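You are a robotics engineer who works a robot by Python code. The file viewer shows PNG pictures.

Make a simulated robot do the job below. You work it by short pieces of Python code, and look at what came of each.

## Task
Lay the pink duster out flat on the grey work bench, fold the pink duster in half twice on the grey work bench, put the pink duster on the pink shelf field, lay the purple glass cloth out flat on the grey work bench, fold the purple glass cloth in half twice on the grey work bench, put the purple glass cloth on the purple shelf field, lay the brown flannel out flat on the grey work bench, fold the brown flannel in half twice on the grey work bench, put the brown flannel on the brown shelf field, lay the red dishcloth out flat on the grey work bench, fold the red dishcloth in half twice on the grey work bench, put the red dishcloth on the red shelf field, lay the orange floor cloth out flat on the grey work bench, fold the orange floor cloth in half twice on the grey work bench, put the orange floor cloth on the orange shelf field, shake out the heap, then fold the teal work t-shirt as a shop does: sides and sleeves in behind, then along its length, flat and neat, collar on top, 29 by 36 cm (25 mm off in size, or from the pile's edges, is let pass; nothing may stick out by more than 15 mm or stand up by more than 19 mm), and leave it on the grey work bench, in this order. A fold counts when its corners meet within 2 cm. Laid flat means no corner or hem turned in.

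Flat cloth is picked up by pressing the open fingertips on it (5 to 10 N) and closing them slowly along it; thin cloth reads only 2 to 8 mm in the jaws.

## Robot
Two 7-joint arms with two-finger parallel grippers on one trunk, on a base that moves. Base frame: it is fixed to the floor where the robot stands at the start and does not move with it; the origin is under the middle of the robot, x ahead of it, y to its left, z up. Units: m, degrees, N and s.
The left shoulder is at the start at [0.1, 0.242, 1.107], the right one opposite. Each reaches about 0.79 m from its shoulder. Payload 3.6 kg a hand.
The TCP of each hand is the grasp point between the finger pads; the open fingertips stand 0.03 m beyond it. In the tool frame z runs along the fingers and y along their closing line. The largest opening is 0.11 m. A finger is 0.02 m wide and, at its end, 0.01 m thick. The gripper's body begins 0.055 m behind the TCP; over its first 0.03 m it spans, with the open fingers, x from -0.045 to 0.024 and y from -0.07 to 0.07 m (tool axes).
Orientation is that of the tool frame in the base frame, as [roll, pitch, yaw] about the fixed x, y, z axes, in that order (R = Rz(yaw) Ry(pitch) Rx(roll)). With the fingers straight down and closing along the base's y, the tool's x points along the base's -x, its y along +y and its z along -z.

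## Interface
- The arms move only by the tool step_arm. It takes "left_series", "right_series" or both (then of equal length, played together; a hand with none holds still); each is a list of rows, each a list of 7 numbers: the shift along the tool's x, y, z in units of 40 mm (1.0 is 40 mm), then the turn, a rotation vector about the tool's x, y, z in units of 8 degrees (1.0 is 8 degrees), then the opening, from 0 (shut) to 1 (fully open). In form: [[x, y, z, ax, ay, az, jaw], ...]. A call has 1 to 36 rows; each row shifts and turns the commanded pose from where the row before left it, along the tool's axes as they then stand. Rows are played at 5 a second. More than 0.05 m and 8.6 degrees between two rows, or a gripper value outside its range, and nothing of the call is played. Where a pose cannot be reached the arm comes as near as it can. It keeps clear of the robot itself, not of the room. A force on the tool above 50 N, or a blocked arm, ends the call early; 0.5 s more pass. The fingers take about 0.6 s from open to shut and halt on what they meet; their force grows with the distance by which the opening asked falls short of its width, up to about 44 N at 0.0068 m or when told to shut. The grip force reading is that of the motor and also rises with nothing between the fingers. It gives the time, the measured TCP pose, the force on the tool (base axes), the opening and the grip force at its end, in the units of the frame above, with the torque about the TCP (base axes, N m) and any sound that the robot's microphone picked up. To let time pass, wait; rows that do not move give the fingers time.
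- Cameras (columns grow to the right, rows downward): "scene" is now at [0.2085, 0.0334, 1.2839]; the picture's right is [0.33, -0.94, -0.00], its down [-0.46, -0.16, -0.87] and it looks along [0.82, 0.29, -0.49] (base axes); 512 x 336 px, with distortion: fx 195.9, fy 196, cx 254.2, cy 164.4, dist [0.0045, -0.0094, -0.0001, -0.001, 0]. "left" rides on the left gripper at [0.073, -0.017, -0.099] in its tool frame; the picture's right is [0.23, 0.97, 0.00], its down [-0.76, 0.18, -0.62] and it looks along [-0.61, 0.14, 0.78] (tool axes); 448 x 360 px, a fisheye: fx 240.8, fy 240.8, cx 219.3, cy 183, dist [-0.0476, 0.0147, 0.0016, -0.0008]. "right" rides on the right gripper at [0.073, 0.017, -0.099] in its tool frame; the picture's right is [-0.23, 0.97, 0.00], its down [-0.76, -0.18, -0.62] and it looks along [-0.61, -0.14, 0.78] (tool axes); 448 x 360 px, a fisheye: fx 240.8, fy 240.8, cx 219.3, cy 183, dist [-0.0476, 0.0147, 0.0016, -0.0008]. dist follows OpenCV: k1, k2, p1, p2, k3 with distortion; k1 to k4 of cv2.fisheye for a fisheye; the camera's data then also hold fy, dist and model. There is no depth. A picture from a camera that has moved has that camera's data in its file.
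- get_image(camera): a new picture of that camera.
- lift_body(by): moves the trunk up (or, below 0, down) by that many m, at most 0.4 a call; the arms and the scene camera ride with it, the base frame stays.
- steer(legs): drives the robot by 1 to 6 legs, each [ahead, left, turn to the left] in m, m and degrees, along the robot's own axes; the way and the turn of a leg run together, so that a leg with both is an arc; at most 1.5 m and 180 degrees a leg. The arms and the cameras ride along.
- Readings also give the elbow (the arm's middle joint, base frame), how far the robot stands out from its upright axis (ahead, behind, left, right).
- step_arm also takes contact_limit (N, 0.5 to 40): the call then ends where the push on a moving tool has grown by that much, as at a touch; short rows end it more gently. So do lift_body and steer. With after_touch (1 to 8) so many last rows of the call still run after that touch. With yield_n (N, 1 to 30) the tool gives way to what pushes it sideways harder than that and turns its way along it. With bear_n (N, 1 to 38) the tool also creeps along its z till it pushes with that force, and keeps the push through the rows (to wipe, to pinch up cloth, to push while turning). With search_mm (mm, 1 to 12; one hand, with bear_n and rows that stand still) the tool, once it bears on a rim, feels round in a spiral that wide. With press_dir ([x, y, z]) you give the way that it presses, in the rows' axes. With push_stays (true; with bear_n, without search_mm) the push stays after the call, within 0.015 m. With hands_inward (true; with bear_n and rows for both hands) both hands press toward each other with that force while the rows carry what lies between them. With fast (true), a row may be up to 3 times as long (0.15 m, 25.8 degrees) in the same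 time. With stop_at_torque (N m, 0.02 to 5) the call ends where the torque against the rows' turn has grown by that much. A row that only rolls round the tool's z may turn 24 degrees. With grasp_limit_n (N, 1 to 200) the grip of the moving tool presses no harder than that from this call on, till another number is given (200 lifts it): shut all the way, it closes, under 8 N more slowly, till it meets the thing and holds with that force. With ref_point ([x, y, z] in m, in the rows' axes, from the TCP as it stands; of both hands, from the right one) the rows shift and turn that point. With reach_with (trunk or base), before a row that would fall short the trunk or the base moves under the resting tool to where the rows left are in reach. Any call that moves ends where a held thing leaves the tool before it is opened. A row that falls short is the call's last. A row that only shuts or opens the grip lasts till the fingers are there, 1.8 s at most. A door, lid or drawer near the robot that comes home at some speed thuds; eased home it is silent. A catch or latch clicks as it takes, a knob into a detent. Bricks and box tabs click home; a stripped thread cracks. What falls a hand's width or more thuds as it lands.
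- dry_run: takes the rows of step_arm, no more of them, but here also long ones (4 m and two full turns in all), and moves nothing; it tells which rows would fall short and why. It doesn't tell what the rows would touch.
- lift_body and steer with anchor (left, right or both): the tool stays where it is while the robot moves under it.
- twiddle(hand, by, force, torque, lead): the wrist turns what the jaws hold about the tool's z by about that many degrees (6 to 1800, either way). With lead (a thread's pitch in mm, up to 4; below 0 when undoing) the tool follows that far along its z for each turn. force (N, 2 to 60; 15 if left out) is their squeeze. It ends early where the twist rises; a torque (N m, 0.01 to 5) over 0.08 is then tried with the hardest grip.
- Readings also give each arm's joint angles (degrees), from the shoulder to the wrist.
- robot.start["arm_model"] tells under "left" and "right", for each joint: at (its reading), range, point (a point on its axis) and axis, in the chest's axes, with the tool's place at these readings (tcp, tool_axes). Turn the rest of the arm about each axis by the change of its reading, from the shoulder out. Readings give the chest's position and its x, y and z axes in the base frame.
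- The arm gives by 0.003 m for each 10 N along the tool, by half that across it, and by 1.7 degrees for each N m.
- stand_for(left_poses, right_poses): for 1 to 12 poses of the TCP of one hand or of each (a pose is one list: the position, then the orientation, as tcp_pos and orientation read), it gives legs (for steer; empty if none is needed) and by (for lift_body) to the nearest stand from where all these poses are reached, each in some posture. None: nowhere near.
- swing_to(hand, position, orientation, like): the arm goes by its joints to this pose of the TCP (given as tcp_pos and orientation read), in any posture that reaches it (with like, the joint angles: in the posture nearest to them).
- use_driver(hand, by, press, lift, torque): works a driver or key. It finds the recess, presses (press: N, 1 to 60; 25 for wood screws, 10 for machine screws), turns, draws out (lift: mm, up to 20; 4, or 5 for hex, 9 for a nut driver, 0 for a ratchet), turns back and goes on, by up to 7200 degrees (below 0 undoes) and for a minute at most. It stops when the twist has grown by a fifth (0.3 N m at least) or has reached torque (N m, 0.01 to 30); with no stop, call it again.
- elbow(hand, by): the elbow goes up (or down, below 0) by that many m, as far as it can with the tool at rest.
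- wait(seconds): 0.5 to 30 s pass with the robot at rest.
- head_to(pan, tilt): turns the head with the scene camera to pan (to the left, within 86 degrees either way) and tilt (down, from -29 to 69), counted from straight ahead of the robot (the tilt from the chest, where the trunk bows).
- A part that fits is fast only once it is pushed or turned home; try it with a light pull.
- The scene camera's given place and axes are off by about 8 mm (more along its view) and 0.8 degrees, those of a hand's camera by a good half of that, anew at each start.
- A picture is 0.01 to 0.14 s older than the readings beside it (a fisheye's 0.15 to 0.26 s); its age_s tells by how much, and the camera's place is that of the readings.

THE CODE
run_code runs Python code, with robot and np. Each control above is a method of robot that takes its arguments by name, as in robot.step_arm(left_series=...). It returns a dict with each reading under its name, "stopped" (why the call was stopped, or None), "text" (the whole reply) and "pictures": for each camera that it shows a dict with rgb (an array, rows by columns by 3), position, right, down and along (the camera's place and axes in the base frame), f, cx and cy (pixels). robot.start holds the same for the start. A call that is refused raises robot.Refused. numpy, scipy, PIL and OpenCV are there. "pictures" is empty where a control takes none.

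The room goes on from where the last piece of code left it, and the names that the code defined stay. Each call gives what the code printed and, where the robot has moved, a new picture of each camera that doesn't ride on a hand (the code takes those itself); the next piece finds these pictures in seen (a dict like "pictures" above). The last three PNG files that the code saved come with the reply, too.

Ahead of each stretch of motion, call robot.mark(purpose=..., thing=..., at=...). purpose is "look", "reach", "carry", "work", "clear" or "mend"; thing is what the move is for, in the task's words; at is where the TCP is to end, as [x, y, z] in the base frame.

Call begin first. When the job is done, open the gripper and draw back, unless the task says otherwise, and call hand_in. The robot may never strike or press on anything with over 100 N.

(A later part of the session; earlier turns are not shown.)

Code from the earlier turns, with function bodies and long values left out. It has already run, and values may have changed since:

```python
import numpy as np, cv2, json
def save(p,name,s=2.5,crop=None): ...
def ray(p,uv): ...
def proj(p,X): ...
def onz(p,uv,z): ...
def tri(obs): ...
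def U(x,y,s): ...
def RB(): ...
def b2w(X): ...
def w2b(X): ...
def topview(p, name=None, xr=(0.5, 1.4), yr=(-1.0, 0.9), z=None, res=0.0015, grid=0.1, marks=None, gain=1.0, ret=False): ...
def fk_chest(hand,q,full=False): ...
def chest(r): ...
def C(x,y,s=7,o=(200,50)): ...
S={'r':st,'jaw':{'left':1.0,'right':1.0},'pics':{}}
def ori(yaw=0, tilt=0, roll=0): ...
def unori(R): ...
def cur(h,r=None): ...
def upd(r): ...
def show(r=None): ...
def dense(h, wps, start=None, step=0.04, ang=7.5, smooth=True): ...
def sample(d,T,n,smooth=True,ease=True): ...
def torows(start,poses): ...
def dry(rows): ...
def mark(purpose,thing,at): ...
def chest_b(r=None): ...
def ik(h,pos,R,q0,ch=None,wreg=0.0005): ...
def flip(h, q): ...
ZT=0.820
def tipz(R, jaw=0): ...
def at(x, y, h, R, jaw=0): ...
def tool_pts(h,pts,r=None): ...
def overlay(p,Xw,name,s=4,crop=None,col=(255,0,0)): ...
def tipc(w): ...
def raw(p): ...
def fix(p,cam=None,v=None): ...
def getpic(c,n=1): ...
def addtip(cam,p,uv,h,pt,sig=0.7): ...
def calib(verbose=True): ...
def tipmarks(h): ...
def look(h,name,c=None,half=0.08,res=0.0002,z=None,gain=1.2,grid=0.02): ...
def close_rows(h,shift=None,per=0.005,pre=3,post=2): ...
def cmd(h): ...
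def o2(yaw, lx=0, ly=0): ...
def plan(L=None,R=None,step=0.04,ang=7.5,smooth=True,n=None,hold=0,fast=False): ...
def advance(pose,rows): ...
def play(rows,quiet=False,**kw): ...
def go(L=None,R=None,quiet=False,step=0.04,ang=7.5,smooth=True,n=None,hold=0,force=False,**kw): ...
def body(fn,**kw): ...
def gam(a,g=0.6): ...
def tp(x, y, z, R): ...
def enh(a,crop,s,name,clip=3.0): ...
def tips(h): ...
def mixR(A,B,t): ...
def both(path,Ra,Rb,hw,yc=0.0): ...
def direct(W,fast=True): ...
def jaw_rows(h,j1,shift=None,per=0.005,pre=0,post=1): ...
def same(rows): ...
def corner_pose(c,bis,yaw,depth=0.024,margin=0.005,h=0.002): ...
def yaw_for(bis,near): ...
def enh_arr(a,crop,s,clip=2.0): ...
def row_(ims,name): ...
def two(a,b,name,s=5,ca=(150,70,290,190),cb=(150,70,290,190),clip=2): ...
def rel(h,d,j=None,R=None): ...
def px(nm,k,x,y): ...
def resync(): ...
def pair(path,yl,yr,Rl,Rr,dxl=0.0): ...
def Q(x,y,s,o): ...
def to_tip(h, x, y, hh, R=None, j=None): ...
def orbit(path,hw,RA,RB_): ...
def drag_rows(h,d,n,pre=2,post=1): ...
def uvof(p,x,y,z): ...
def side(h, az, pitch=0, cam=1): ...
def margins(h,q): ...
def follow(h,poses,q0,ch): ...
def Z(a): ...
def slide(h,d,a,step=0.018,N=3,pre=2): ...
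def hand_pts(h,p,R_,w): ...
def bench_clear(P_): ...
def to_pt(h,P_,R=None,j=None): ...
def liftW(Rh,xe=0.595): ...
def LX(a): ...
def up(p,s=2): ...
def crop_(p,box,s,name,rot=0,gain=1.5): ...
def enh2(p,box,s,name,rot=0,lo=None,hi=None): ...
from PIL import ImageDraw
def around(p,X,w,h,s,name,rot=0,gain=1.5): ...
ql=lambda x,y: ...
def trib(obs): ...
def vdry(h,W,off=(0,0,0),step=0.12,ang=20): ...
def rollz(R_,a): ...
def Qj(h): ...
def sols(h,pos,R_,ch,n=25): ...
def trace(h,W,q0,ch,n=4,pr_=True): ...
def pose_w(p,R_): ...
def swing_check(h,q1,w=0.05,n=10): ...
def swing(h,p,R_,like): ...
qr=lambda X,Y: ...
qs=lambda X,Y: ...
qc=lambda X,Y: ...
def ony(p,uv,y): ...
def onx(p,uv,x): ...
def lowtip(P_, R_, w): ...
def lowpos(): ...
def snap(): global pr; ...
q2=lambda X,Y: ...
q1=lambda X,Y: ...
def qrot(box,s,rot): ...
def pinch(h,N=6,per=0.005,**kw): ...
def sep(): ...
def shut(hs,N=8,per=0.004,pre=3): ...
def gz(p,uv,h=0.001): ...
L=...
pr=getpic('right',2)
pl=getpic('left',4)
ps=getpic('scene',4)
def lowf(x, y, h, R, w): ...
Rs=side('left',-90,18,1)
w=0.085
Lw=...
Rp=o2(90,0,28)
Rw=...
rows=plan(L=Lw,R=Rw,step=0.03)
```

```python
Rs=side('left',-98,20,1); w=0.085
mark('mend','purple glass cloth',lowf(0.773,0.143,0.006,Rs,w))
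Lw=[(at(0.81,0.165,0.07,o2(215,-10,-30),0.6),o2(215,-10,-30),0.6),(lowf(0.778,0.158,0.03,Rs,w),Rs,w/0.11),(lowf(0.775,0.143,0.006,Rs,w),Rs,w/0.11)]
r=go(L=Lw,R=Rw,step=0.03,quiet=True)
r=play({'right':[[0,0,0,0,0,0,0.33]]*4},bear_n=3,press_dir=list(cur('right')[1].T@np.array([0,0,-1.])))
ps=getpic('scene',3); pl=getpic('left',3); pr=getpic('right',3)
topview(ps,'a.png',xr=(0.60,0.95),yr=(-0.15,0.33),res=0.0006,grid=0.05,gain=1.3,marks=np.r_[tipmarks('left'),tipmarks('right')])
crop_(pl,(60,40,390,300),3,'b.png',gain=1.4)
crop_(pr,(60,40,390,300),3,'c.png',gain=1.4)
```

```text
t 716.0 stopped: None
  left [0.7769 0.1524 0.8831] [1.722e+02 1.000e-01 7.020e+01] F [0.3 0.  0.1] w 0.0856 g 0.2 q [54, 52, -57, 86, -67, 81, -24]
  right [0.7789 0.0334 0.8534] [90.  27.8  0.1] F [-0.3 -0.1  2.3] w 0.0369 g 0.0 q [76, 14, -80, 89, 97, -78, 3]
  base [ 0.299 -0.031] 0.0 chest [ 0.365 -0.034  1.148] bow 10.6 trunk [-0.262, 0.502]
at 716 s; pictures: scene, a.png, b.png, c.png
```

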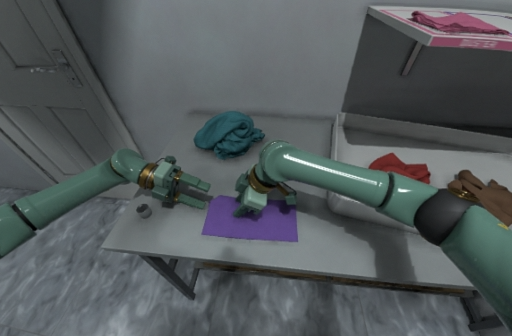

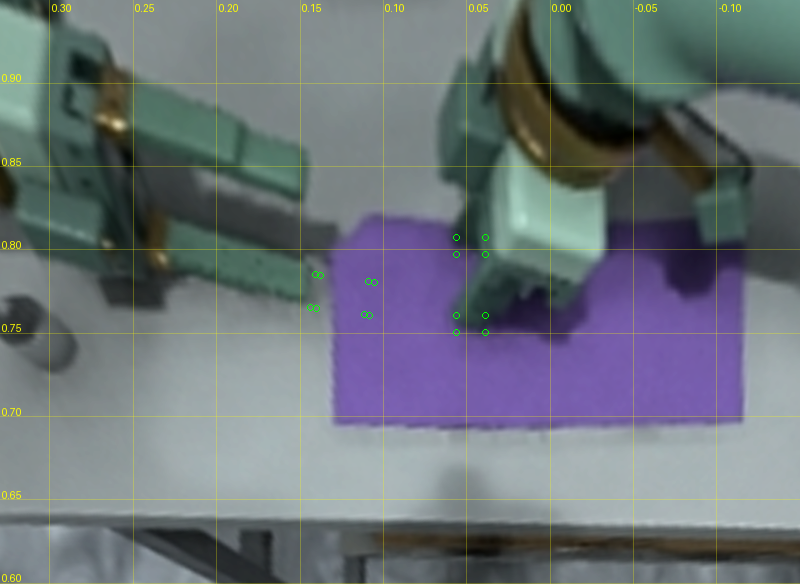

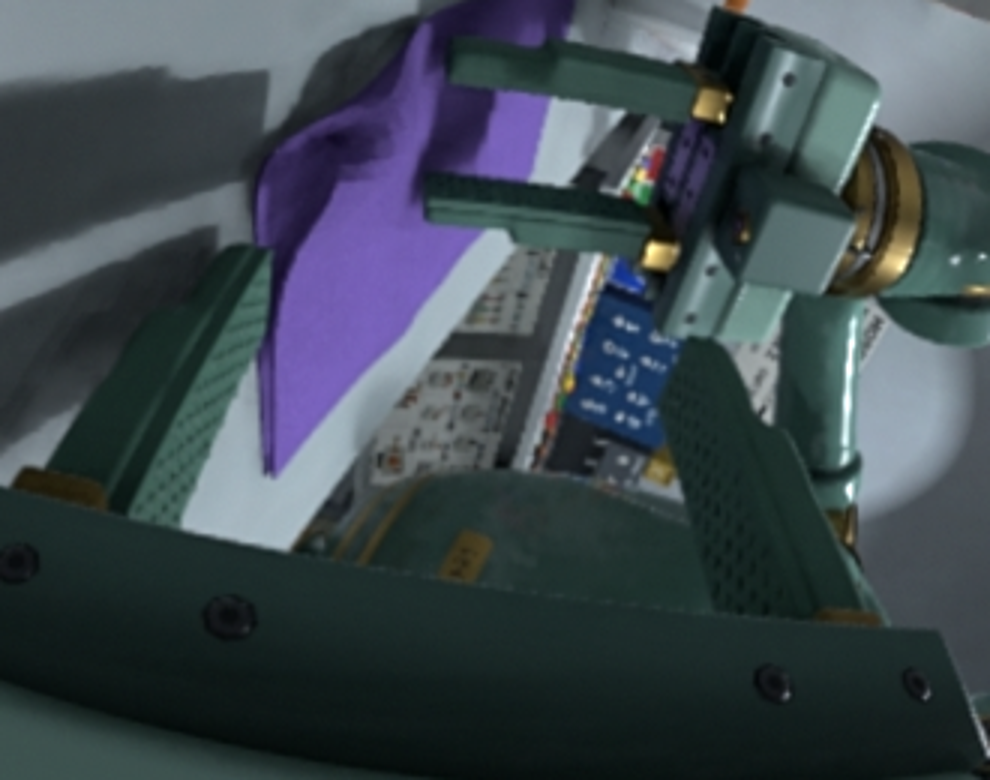

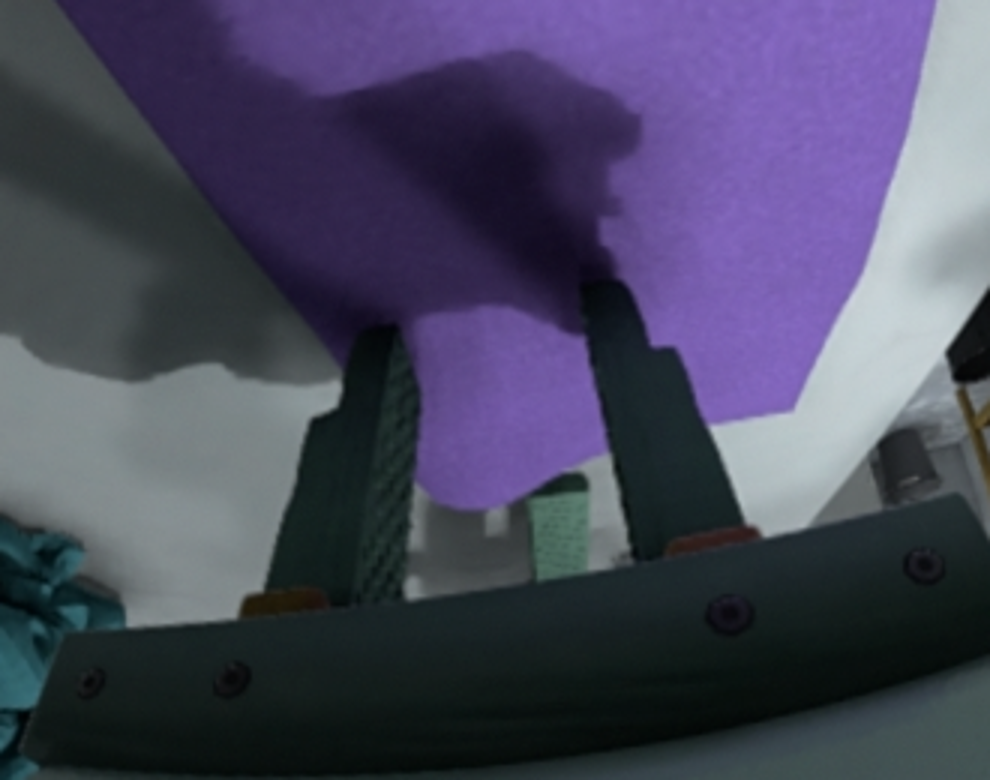

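```python
pl2=getpic('left',6)
im=enh_arr(pl2['rgb'],(130,50,210,150),9,2); im.save('a.png')
# project hem plane y=0.128 grid
d=ImageDraw.Draw(im)
for x in np.arange(0.74,0.83,0.01):
    for hh in (0,0.01,0.02,0.03):
        u=uvof(pl2,x,0.128,ZT+hh); c=((u[0]+0.5-130)*9,(u[1]+0.5-50)*9)
        d.ellipse([c[0]-2,c[1]-2,c[0]+2,c[1]+2],fill=(255,255,0))
        if hh==0: d.text((c[0]-40,c[1]),'%.2f'%x,fill=(255,255,0))
im.save('b.png')
print(w2b(pl2['position']))
```

```text
[0.85934061 0.23706206 0.89899212]
at 716 s; pictures: a.png, b.png
```

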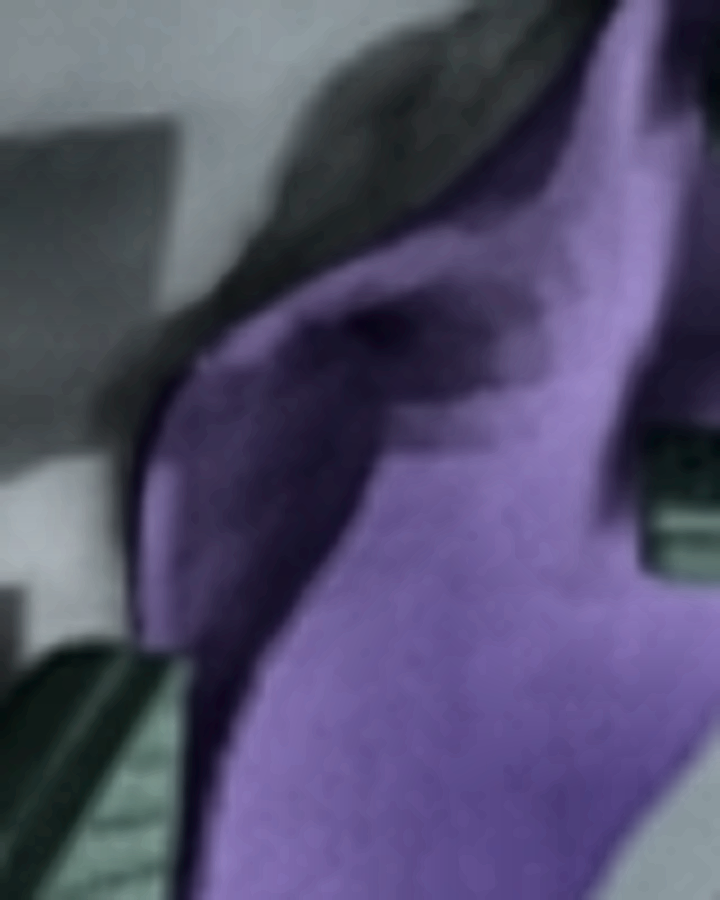

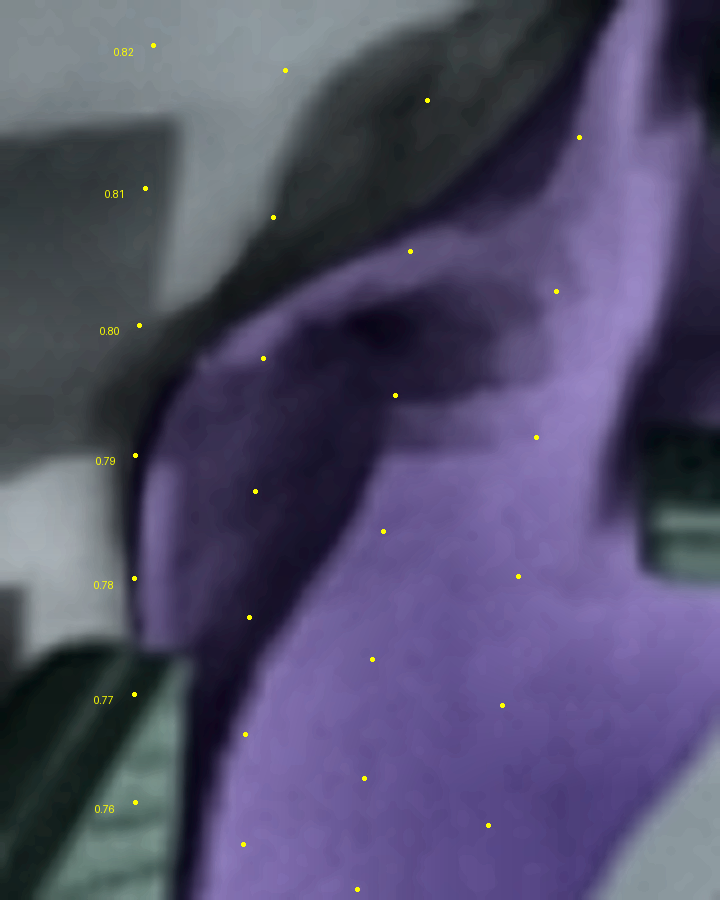

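```python
def lw(pts,R=None,w=0.085):
    R=Rs if R is None else R
    return [(lowf(x,y,h,R,w),R,w/0.11) for x,y,h in pts]
mark('mend','purple glass cloth',lowf(0.780,0.102,0.006,Rs,w))
r=go(L=lw([(0.790,0.136,0.003),(0.790,0.121,0.003),(0.783,0.116,0.005),(0.780,0.102,0.005)]),step=0.006,quiet=True,contact_limit=3)
show(r)
pl2=getpic('left',4); ps=getpic('scene',3)
row_([enh_arr(pl2['rgb'],(110,30,230,190),6,2),enh_arr(ps['rgb'],(180,170,260,250),10,2)],'a.png')
```

```text
t 718.6 stopped: None
  left [0.7814 0.1114 0.8826] [1.722e+02 1.000e-01 7.020e+01] F [ 0.9 -0.8  0.8] w 0.0856 g 0.0 q [54, 48, -58, 88, -69, 76, -19]
  right [0.7791 0.0335 0.8534] [90.  27.8  0.2] F [-0.9  0.2  0.9] w 0.037 g 0.0 q [76, 14, -80, 89, 97, -78, 3]
  base [ 0.299 -0.031] 0.0 chest [ 0.365 -0.035  1.148] bow 10.6 trunk [-0.262, 0.502]
at 719 s; pictures: scene, a.png
```

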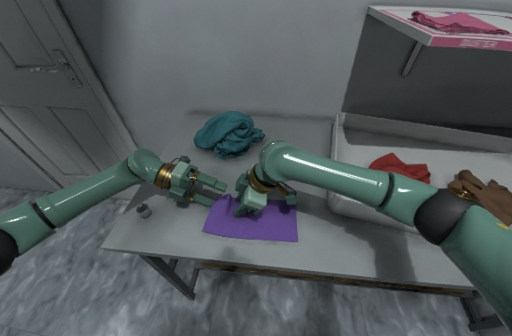

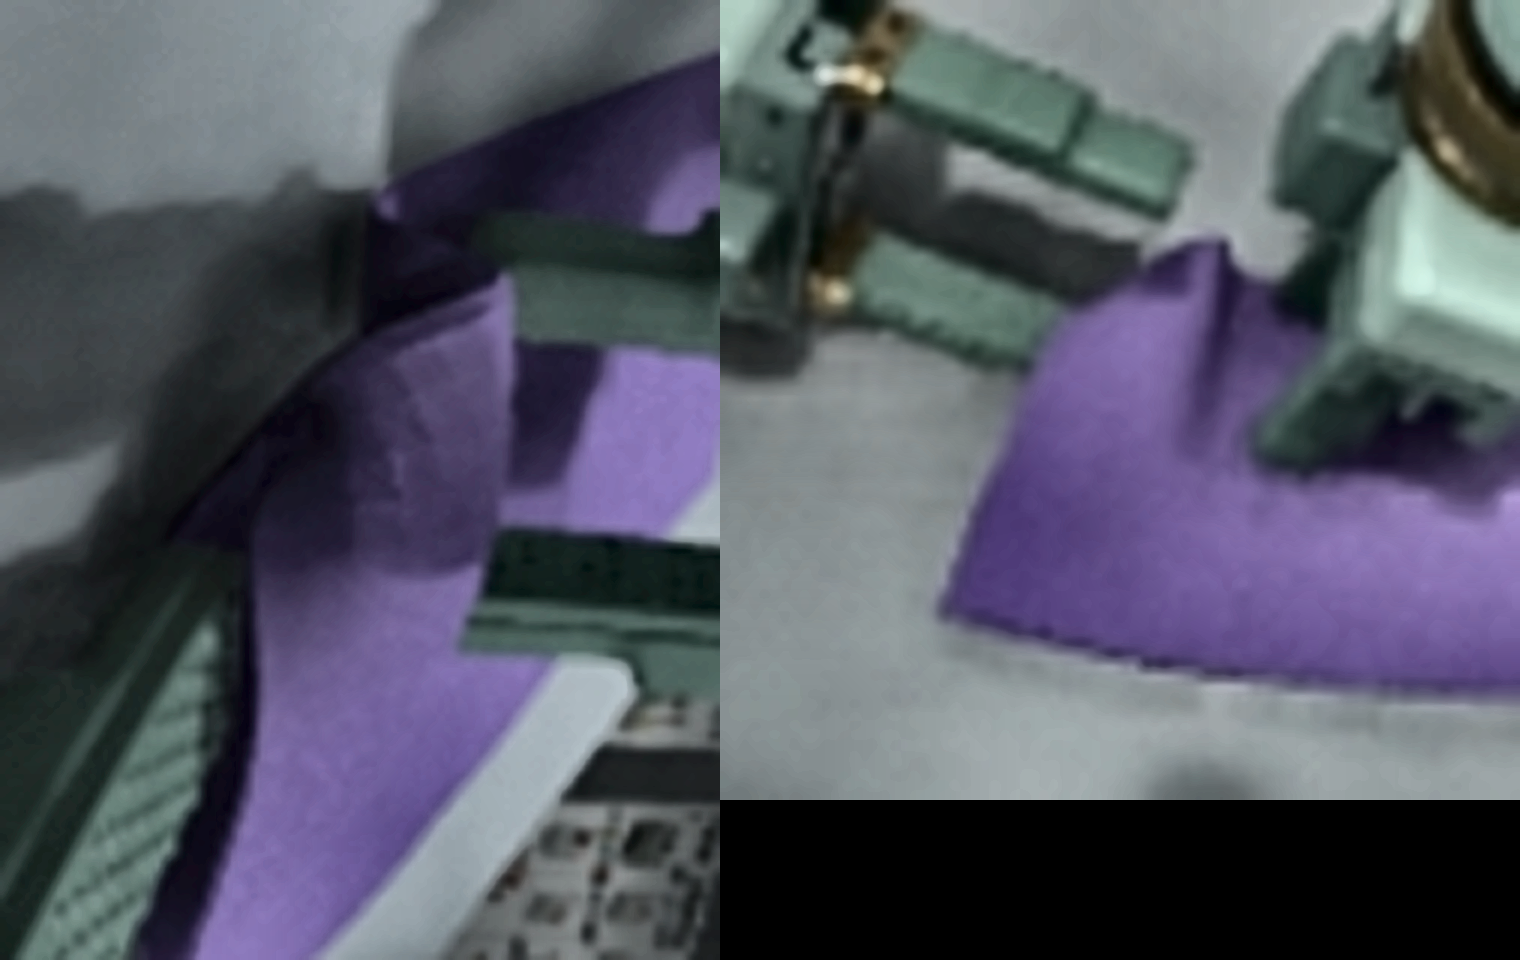

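```python
pr=getpic('right',4)
im=enh_arr(pl2['rgb'],(110,50,230,210),6,2); d=ImageDraw.Draw(im)
p,R_=cur('left'); ww=S['r']['left_grip_width']; s=-np.sign(R_[2,1])
for xx in(-0.01,0.01):
    for yy in(ww/2,ww/2+0.01):
        for zz in (0.03,0.02,0.01):
            X=p+R_@np.array([xx,s*yy,zz]); u=uvof(pl2,*X); c=((u[0]+0.5-110)*6,(u[1]+0.5-50)*6); d.ellipse([c[0]-2,c[1]-2,c[0]+2,c[1]+2],fill=(255,255,0) if zz==0.03 else (0,255,255))
            if zz==0.03: print(X.round(4))
row_([im,enh_arr(pr['rgb'],(180,130,340,250),6,2)],'a.png')
topview(ps,'b.png',xr=(0.66,0.88),yr=(-0.02,0.2),res=0.0003,grid=0.02,gain=1.3,marks=np.r_[tipmarks('left'),tipmarks('right')])
```

```text
[0.7696 0.0992 0.8322]
[0.77   0.1025 0.8228]
[0.7894 0.0964 0.8322]
[0.7898 0.0998 0.8227]
at 719 s; pictures: a.png, b.png
```

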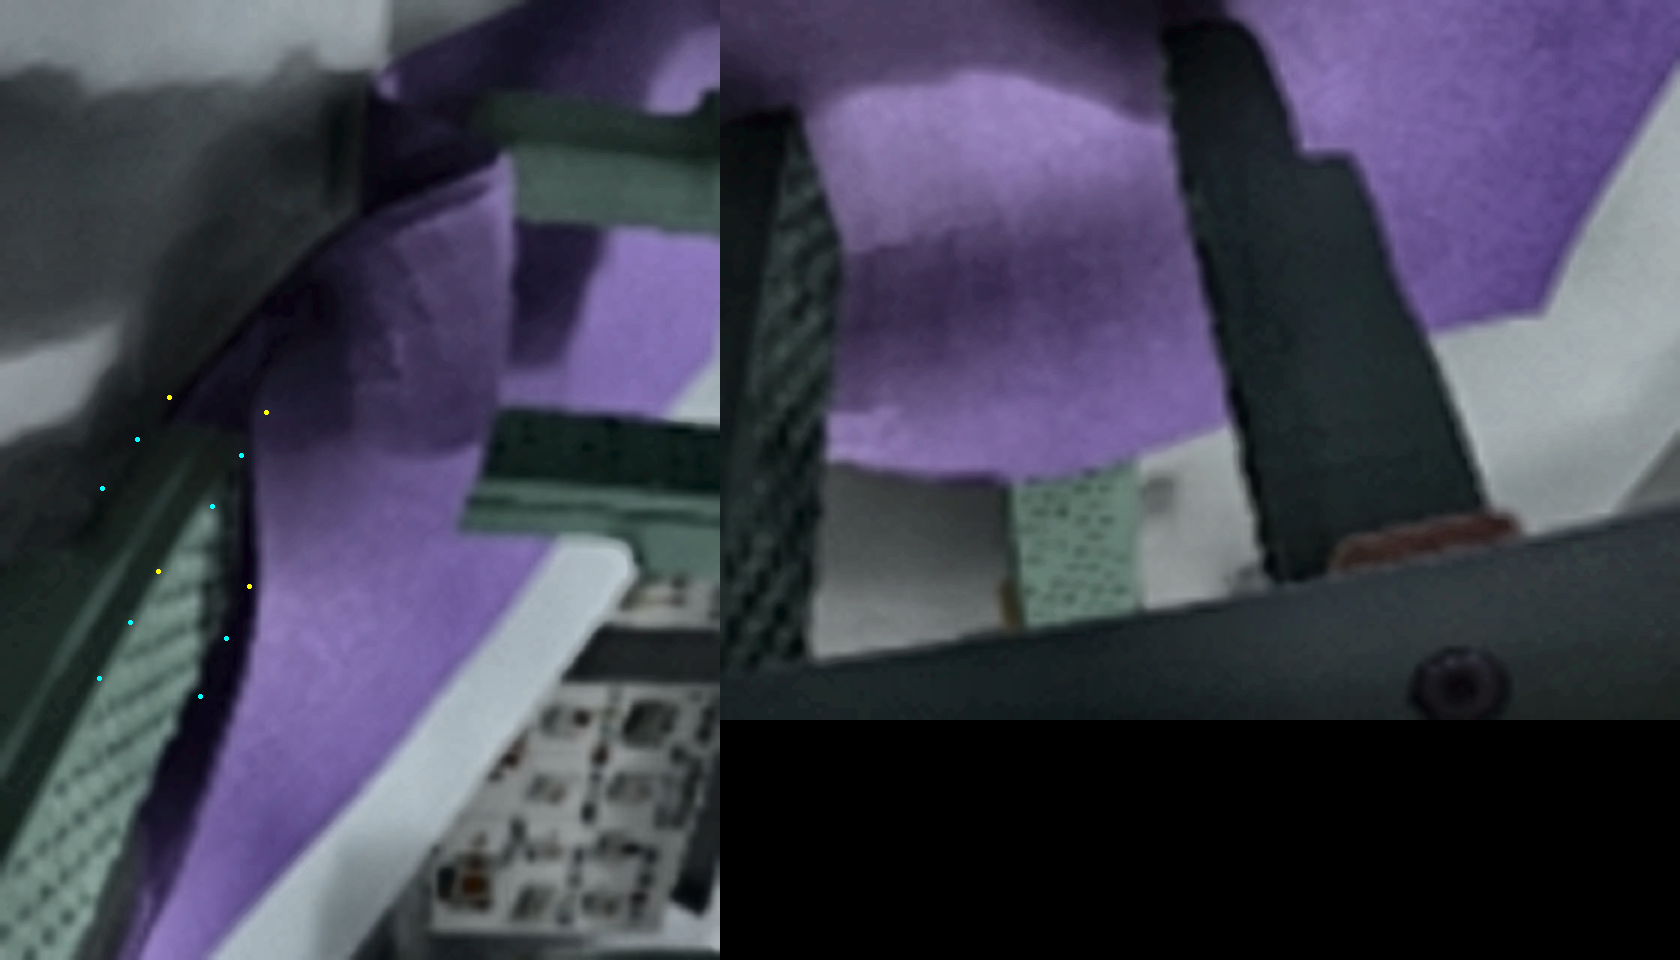

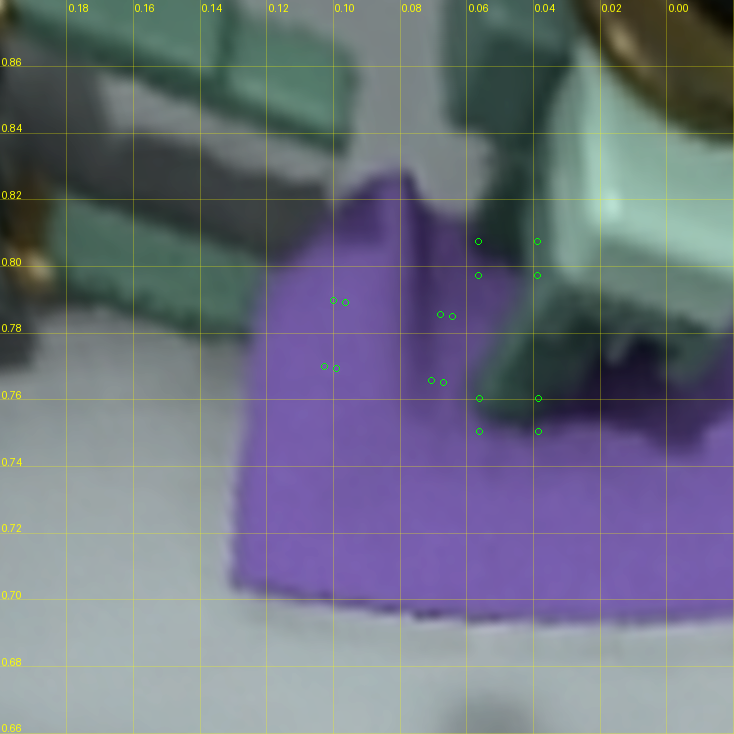

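```python
r=go(L=lw([(0.777,0.105,0.010),(0.776,0.108,0.014)]),step=0.006,quiet=True,contact_limit=3)
show(r)
pl2=getpic('left',4); ps=getpic('scene',3)
row_([enh_arr(pl2['rgb'],(100,30,230,190),6,2),enh_arr(ps['rgb'],(180,170,260,250),10,2)],'a.png')
```

```text
t 719.4 stopped: None
  left [0.7761 0.1174 0.892 ] [1.723e+02 1.000e-01 7.020e+01] F [-0.5 -0.4 -0.9] w 0.0856 g 0.0 q [54, 50, -58, 90, -69, 76, -18]
  right [0.779  0.0335 0.8534] [90.1 27.7  0.1] F [ 0.5 -0.5  1.6] w 0.037 g 0.1 q [76, 14, -80, 89, 97, -78, 3]
  base [ 0.299 -0.031] 0.0 chest [ 0.365 -0.034  1.149] bow 10.6 trunk [-0.262, 0.502]
at 719 s; pictures: scene, a.png
```

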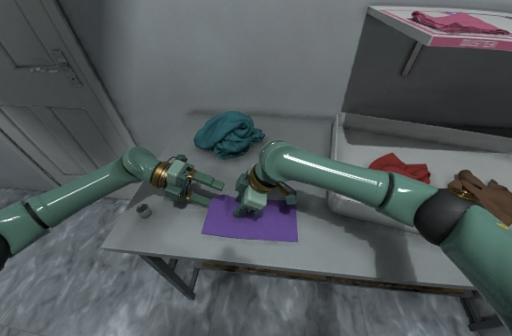

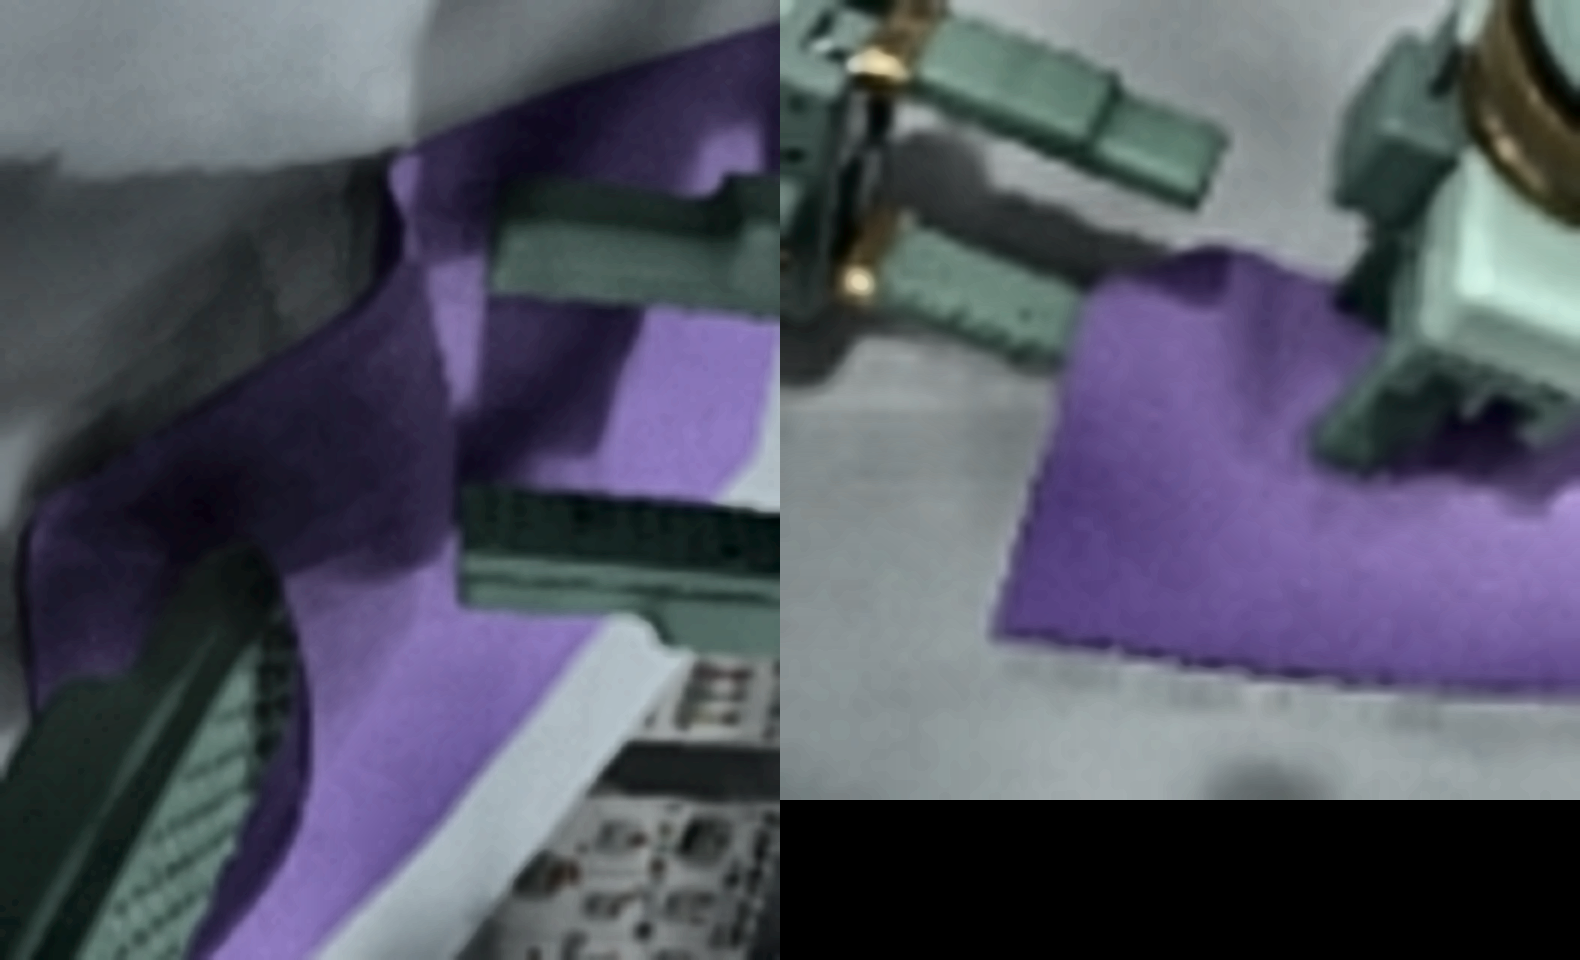

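```python
r=go(L=lw([(0.775,0.104,0.009),(0.788,0.105,0.008),(0.801,0.111,0.008),(0.806,0.116,0.008)]),step=0.006,quiet=True,contact_limit=2.5)
show(r)
pl2=getpic('left',4); ps=getpic('scene',3)
row_([enh_arr(pl2['rgb'],(100,60,230,220),6,2),enh_arr(ps['rgb'],(180,170,260,250),10,2)],'a.png')
```

```text
t 721.7 stopped: None
  left [0.8055 0.1262 0.8848] [1.722e+02 1.000e-01 7.020e+01] F [1.2 0.6 1.3] w 0.0856 g 0.1 q [58, 46, -59, 80, -70, 82, -23]
  right [0.7791 0.0335 0.8533] [90.1 27.8  0.1] F [-0.8 -0.5  2.6] w 0.037 g 0.1 q [76, 14, -80, 89, 97, -78, 3]
  base [ 0.299 -0.031] 0.0 chest [ 0.365 -0.034  1.148] bow 10.6 trunk [-0.262, 0.502]
at 722 s; pictures: scene, a.png
```

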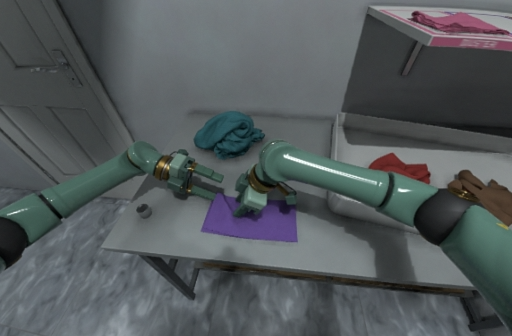

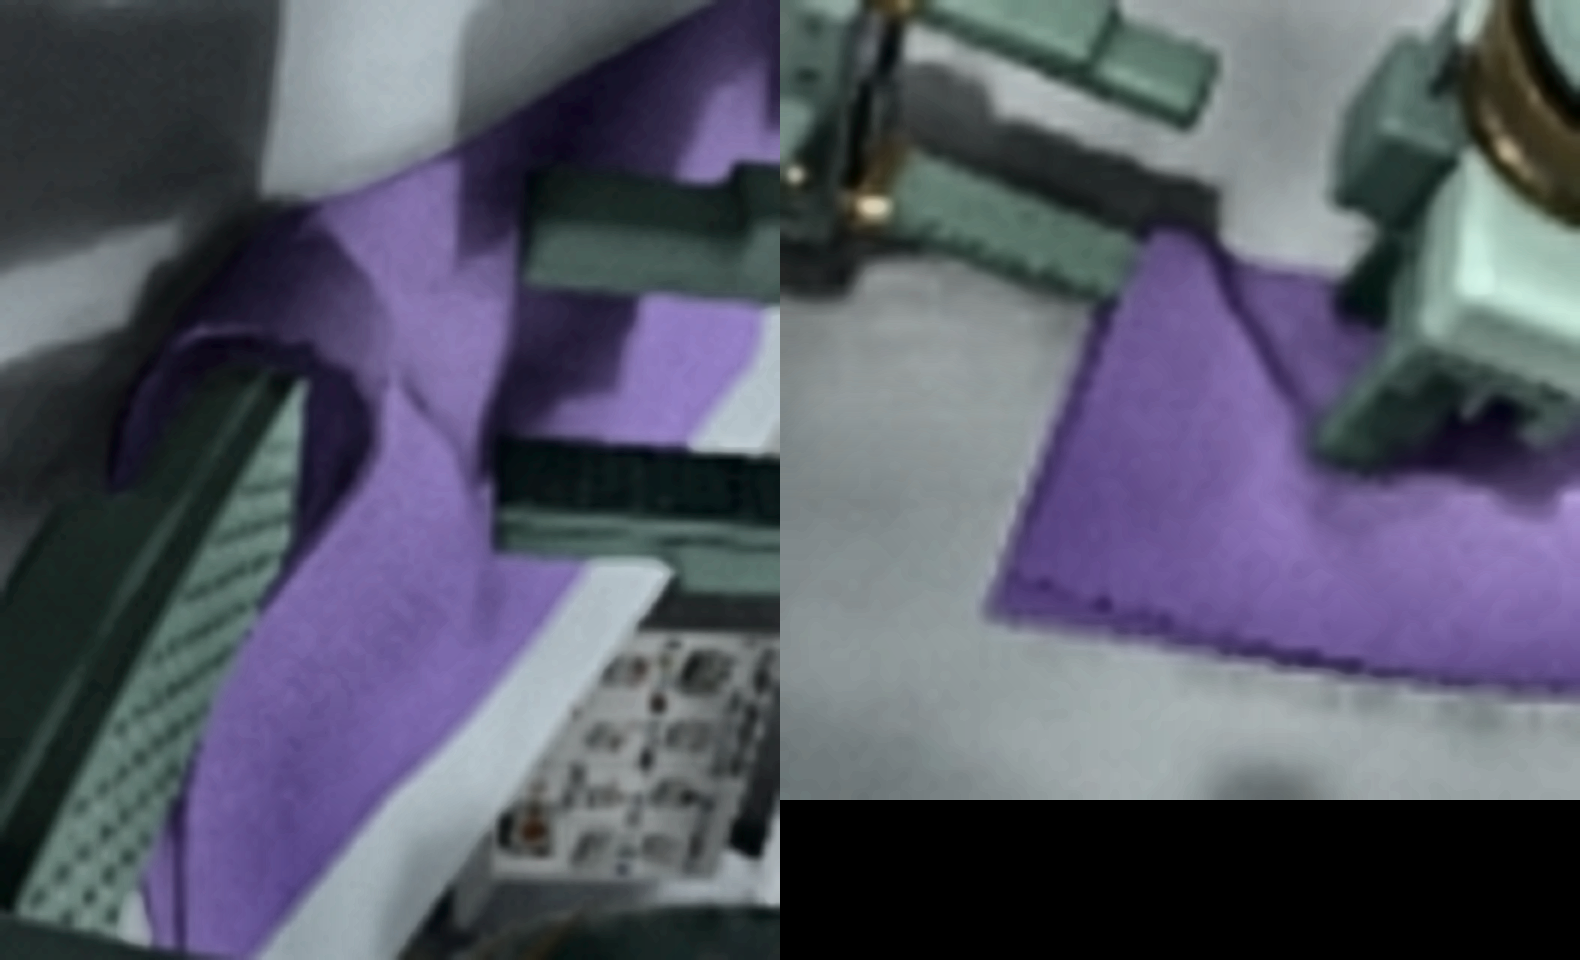

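```python
r=go(L=lw([(0.804,0.126,0.006),(0.801,0.142,0.006),(0.803,0.150,0.02)]),step=0.008,quiet=True)
show(r)
pl2=getpic('left',4); ps=getpic('scene',3)
row_([enh_arr(pl2['rgb'],(100,40,230,200),6,2),enh_arr(ps['rgb'],(180,170,260,250),10,2)],'a.png')
```

```text
t 723.4 stopped: None
  left [0.8018 0.1599 0.8967] [172.3  -0.   70.2] F [ 0.5 -0.3 -0.9] w 0.0856 g 0.0 q [58, 50, -58, 80, -69, 86, -26]
  right [0.7791 0.0335 0.8533] [90.1 27.8  0. ] F [-0.2 -0.7  2.7] w 0.037 g 0.1 q [76, 14, -80, 89, 97, -78, 3]
  base [ 0.299 -0.031] 0.0 chest [ 0.365 -0.034  1.148] bow 10.6 trunk [-0.262, 0.502]
at 723 s; pictures: scene, a.png
```

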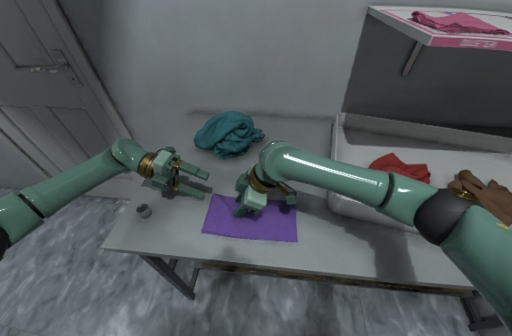

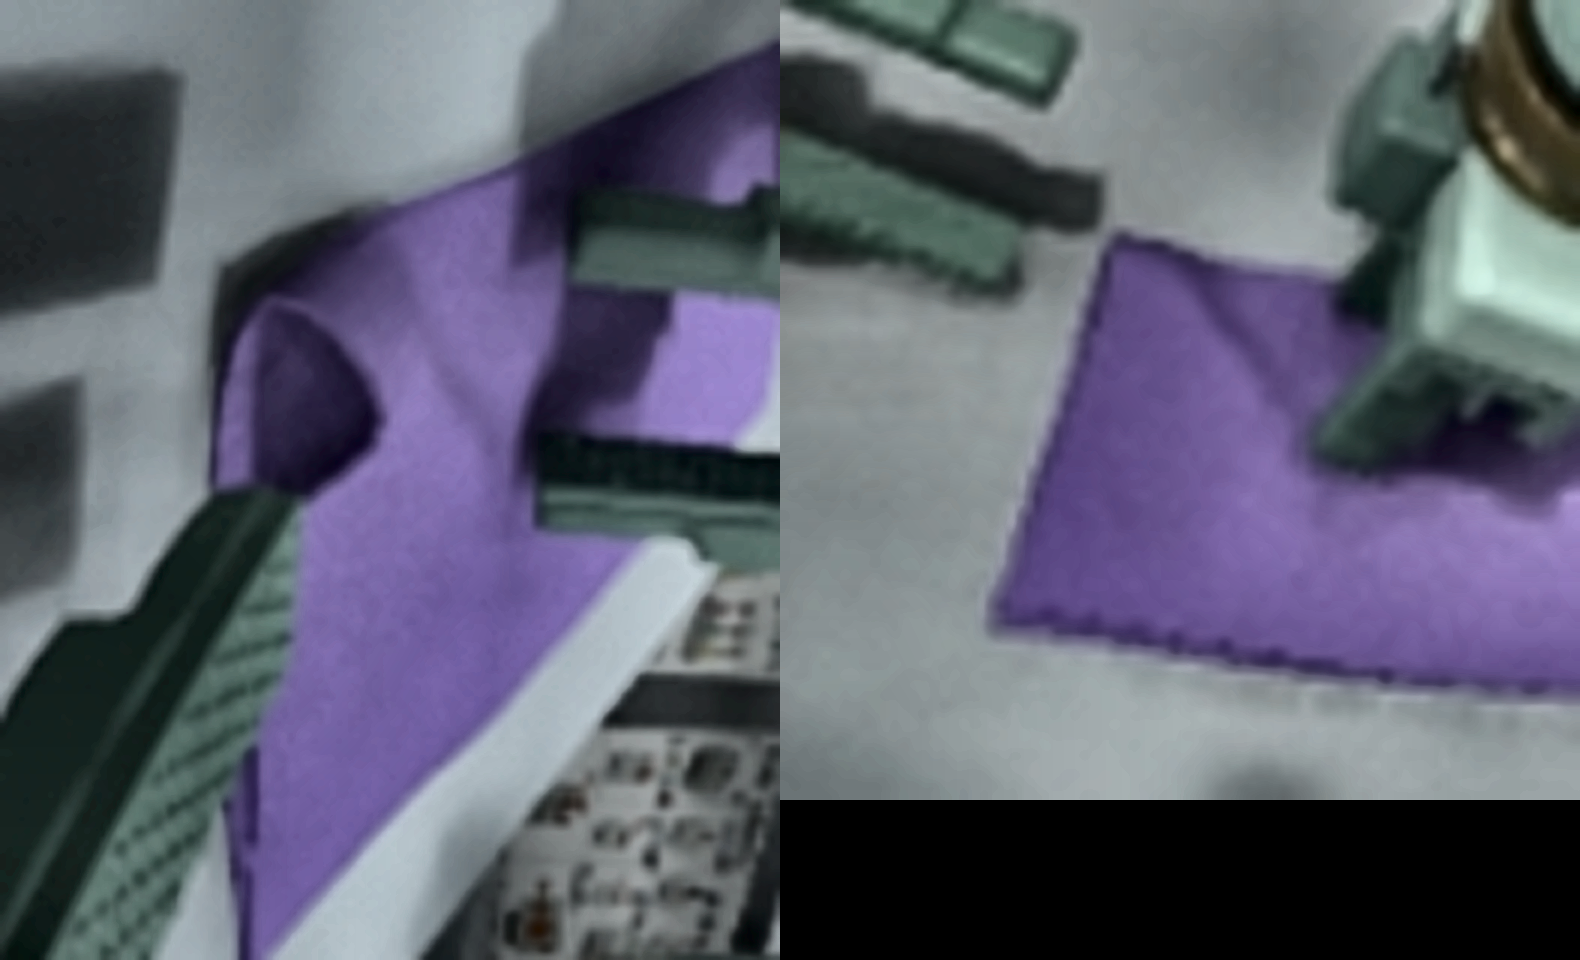

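```python
r=go(L=lw([(0.799,0.140,0.028),(0.798,0.120,0.026),(0.800,0.118,0.012),(0.803,0.118,0.004)]),step=0.012,quiet=True)
r=play({'left':[[0,0,0,0,0,0,0.085/0.11]]*3},bear_n=3,press_dir=list(cur('left')[1].T@np.array([0,0,-1.])))
S['cmd'].pop('left',None)
r=go(L=[rel('left',(0.002,0.004,0.012)),rel('left',(0.004,0.012,0.035))],step=0.02)
pl2=getpic('left',4); ps=getpic('scene',3)
row_([enh_arr(pl2['rgb'],(90,40,220,200),6,2),enh_arr(ps['rgb'],(180,170,260,250),10,2)],'a.png')
```

```text
t 725.4 stopped: None
  left [0.8031 0.1276 0.8833] [1.722e+02 1.000e-01 7.030e+01] F [-0.4  0.5  1.8] w 0.0852 g 0.0 q [57, 46, -58, 81, -70, 82, -23]
  right [0.7791 0.0335 0.8534] [90.1 27.7 -0. ] F [-0.3 -0.1  2.4] w 0.037 g 0.0 q [76, 14, -80, 89, 97, -78, 3]
  base [ 0.299 -0.031] 0.0 chest [ 0.364 -0.034  1.148] bow 10.6 trunk [-0.262, 0.502]
t 726.2 stopped: None
  left [0.807  0.1385 0.9165] [172.2  -0.   70.2] F [-0.2  0.6  0. ] w 0.0857 g 0.1 q [60, 48, -58, 82, -69, 84, -20]
  right [0.7792 0.0335 0.8533] [90.1 27.9  0.1] F [-0.7 -0.5  3. ] w 0.037 g 0.0 q [76, 14, -80, 89, 97, -78, 3]
  base [ 0.299 -0.031] 0.0 chest [ 0.365 -0.035  1.148] bow 10.6 trunk [-0.262, 0.501]
at 726 s; pictures: scene, a.png
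```

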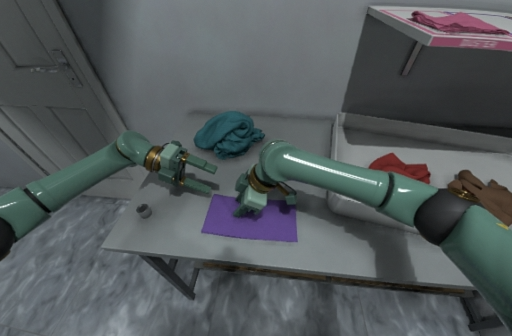

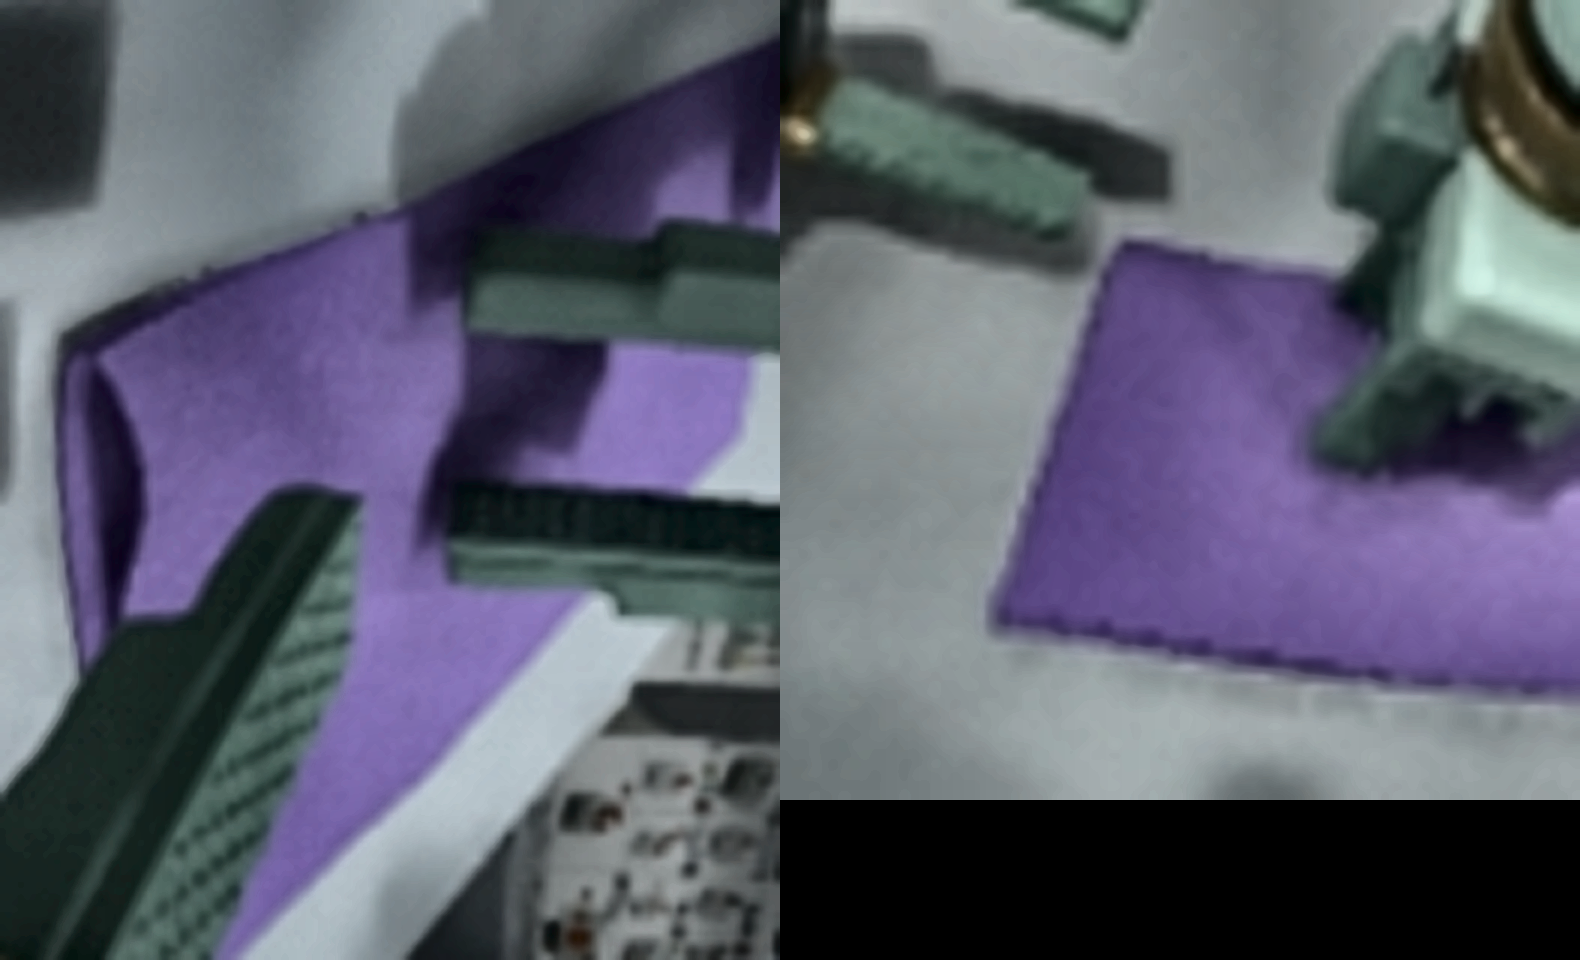

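```python
Rn=o2(0,5); Rf=o2(180,-6); J=0.068/0.11
mark('reach','purple glass cloth',(0.812,0.006,0.865))
S['cmd'].pop('right',None)
Rw=[rel('right',(0,-0.003,0.012)),(at(0.745,0.01,0.035,o2(55,2,14),0.45),o2(55,2,14),0.45),(at(0.705,0.004,0.03,o2(15,5,3),J),o2(15,5,3),J),(at(0.698,0.006,0.012,Rn,J),Rn,J)]
Lw=[rel('left',(0.003,0.0,0.01)),(at(0.825,0.11,0.055,o2(178,-5,-45),0.7),o2(178,-5,-45),0.7),(at(0.822,0.05,0.04,o2(180,-6,-15),J),o2(180,-6,-15),J),(at(0.812,0.006,0.012,Rf,J),Rf,J)]
r=go(L=Lw,R=Rw,step=0.03)
ps=getpic('scene',3); pl=getpic('left',3); pr=getpic('right',3)
M=np.r_[tipmarks('left'),tipmarks('right')]
topview(pl,'a.png',xr=(0.66,0.86),yr=(-0.15,0.16),res=0.0003,grid=0.02,gain=1.3,marks=M,z=ZT+0.002)
topview(pr,'b.png',xr=(0.66,0.86),yr=(-0.15,0.16),res=0.0003,grid=0.02,gain=1.3,marks=M,z=ZT+0.002)
```

```text
t 730.0 stopped: None
  left [0.8153 0.0049 0.8604] [-1.798e+02  5.800e+00 -1.000e-01] F [0.4 0.  0.5] w 0.0686 g 0.1 q [92, 13, -95, 78, -122, 101, 34]
  right [0.6938 0.0055 0.8616] [-0.2  5.  -0.3] F [ 0.6 -0.7  0. ] w 0.0677 g 0.0 q [98, 5, -105, 103, 106, -92, 129]
  base [ 0.299 -0.031] 0.0 chest [ 0.365 -0.034  1.148] bow 10.6 trunk [-0.262, 0.501]
at 730 s; pictures: scene, a.png, b.png
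```

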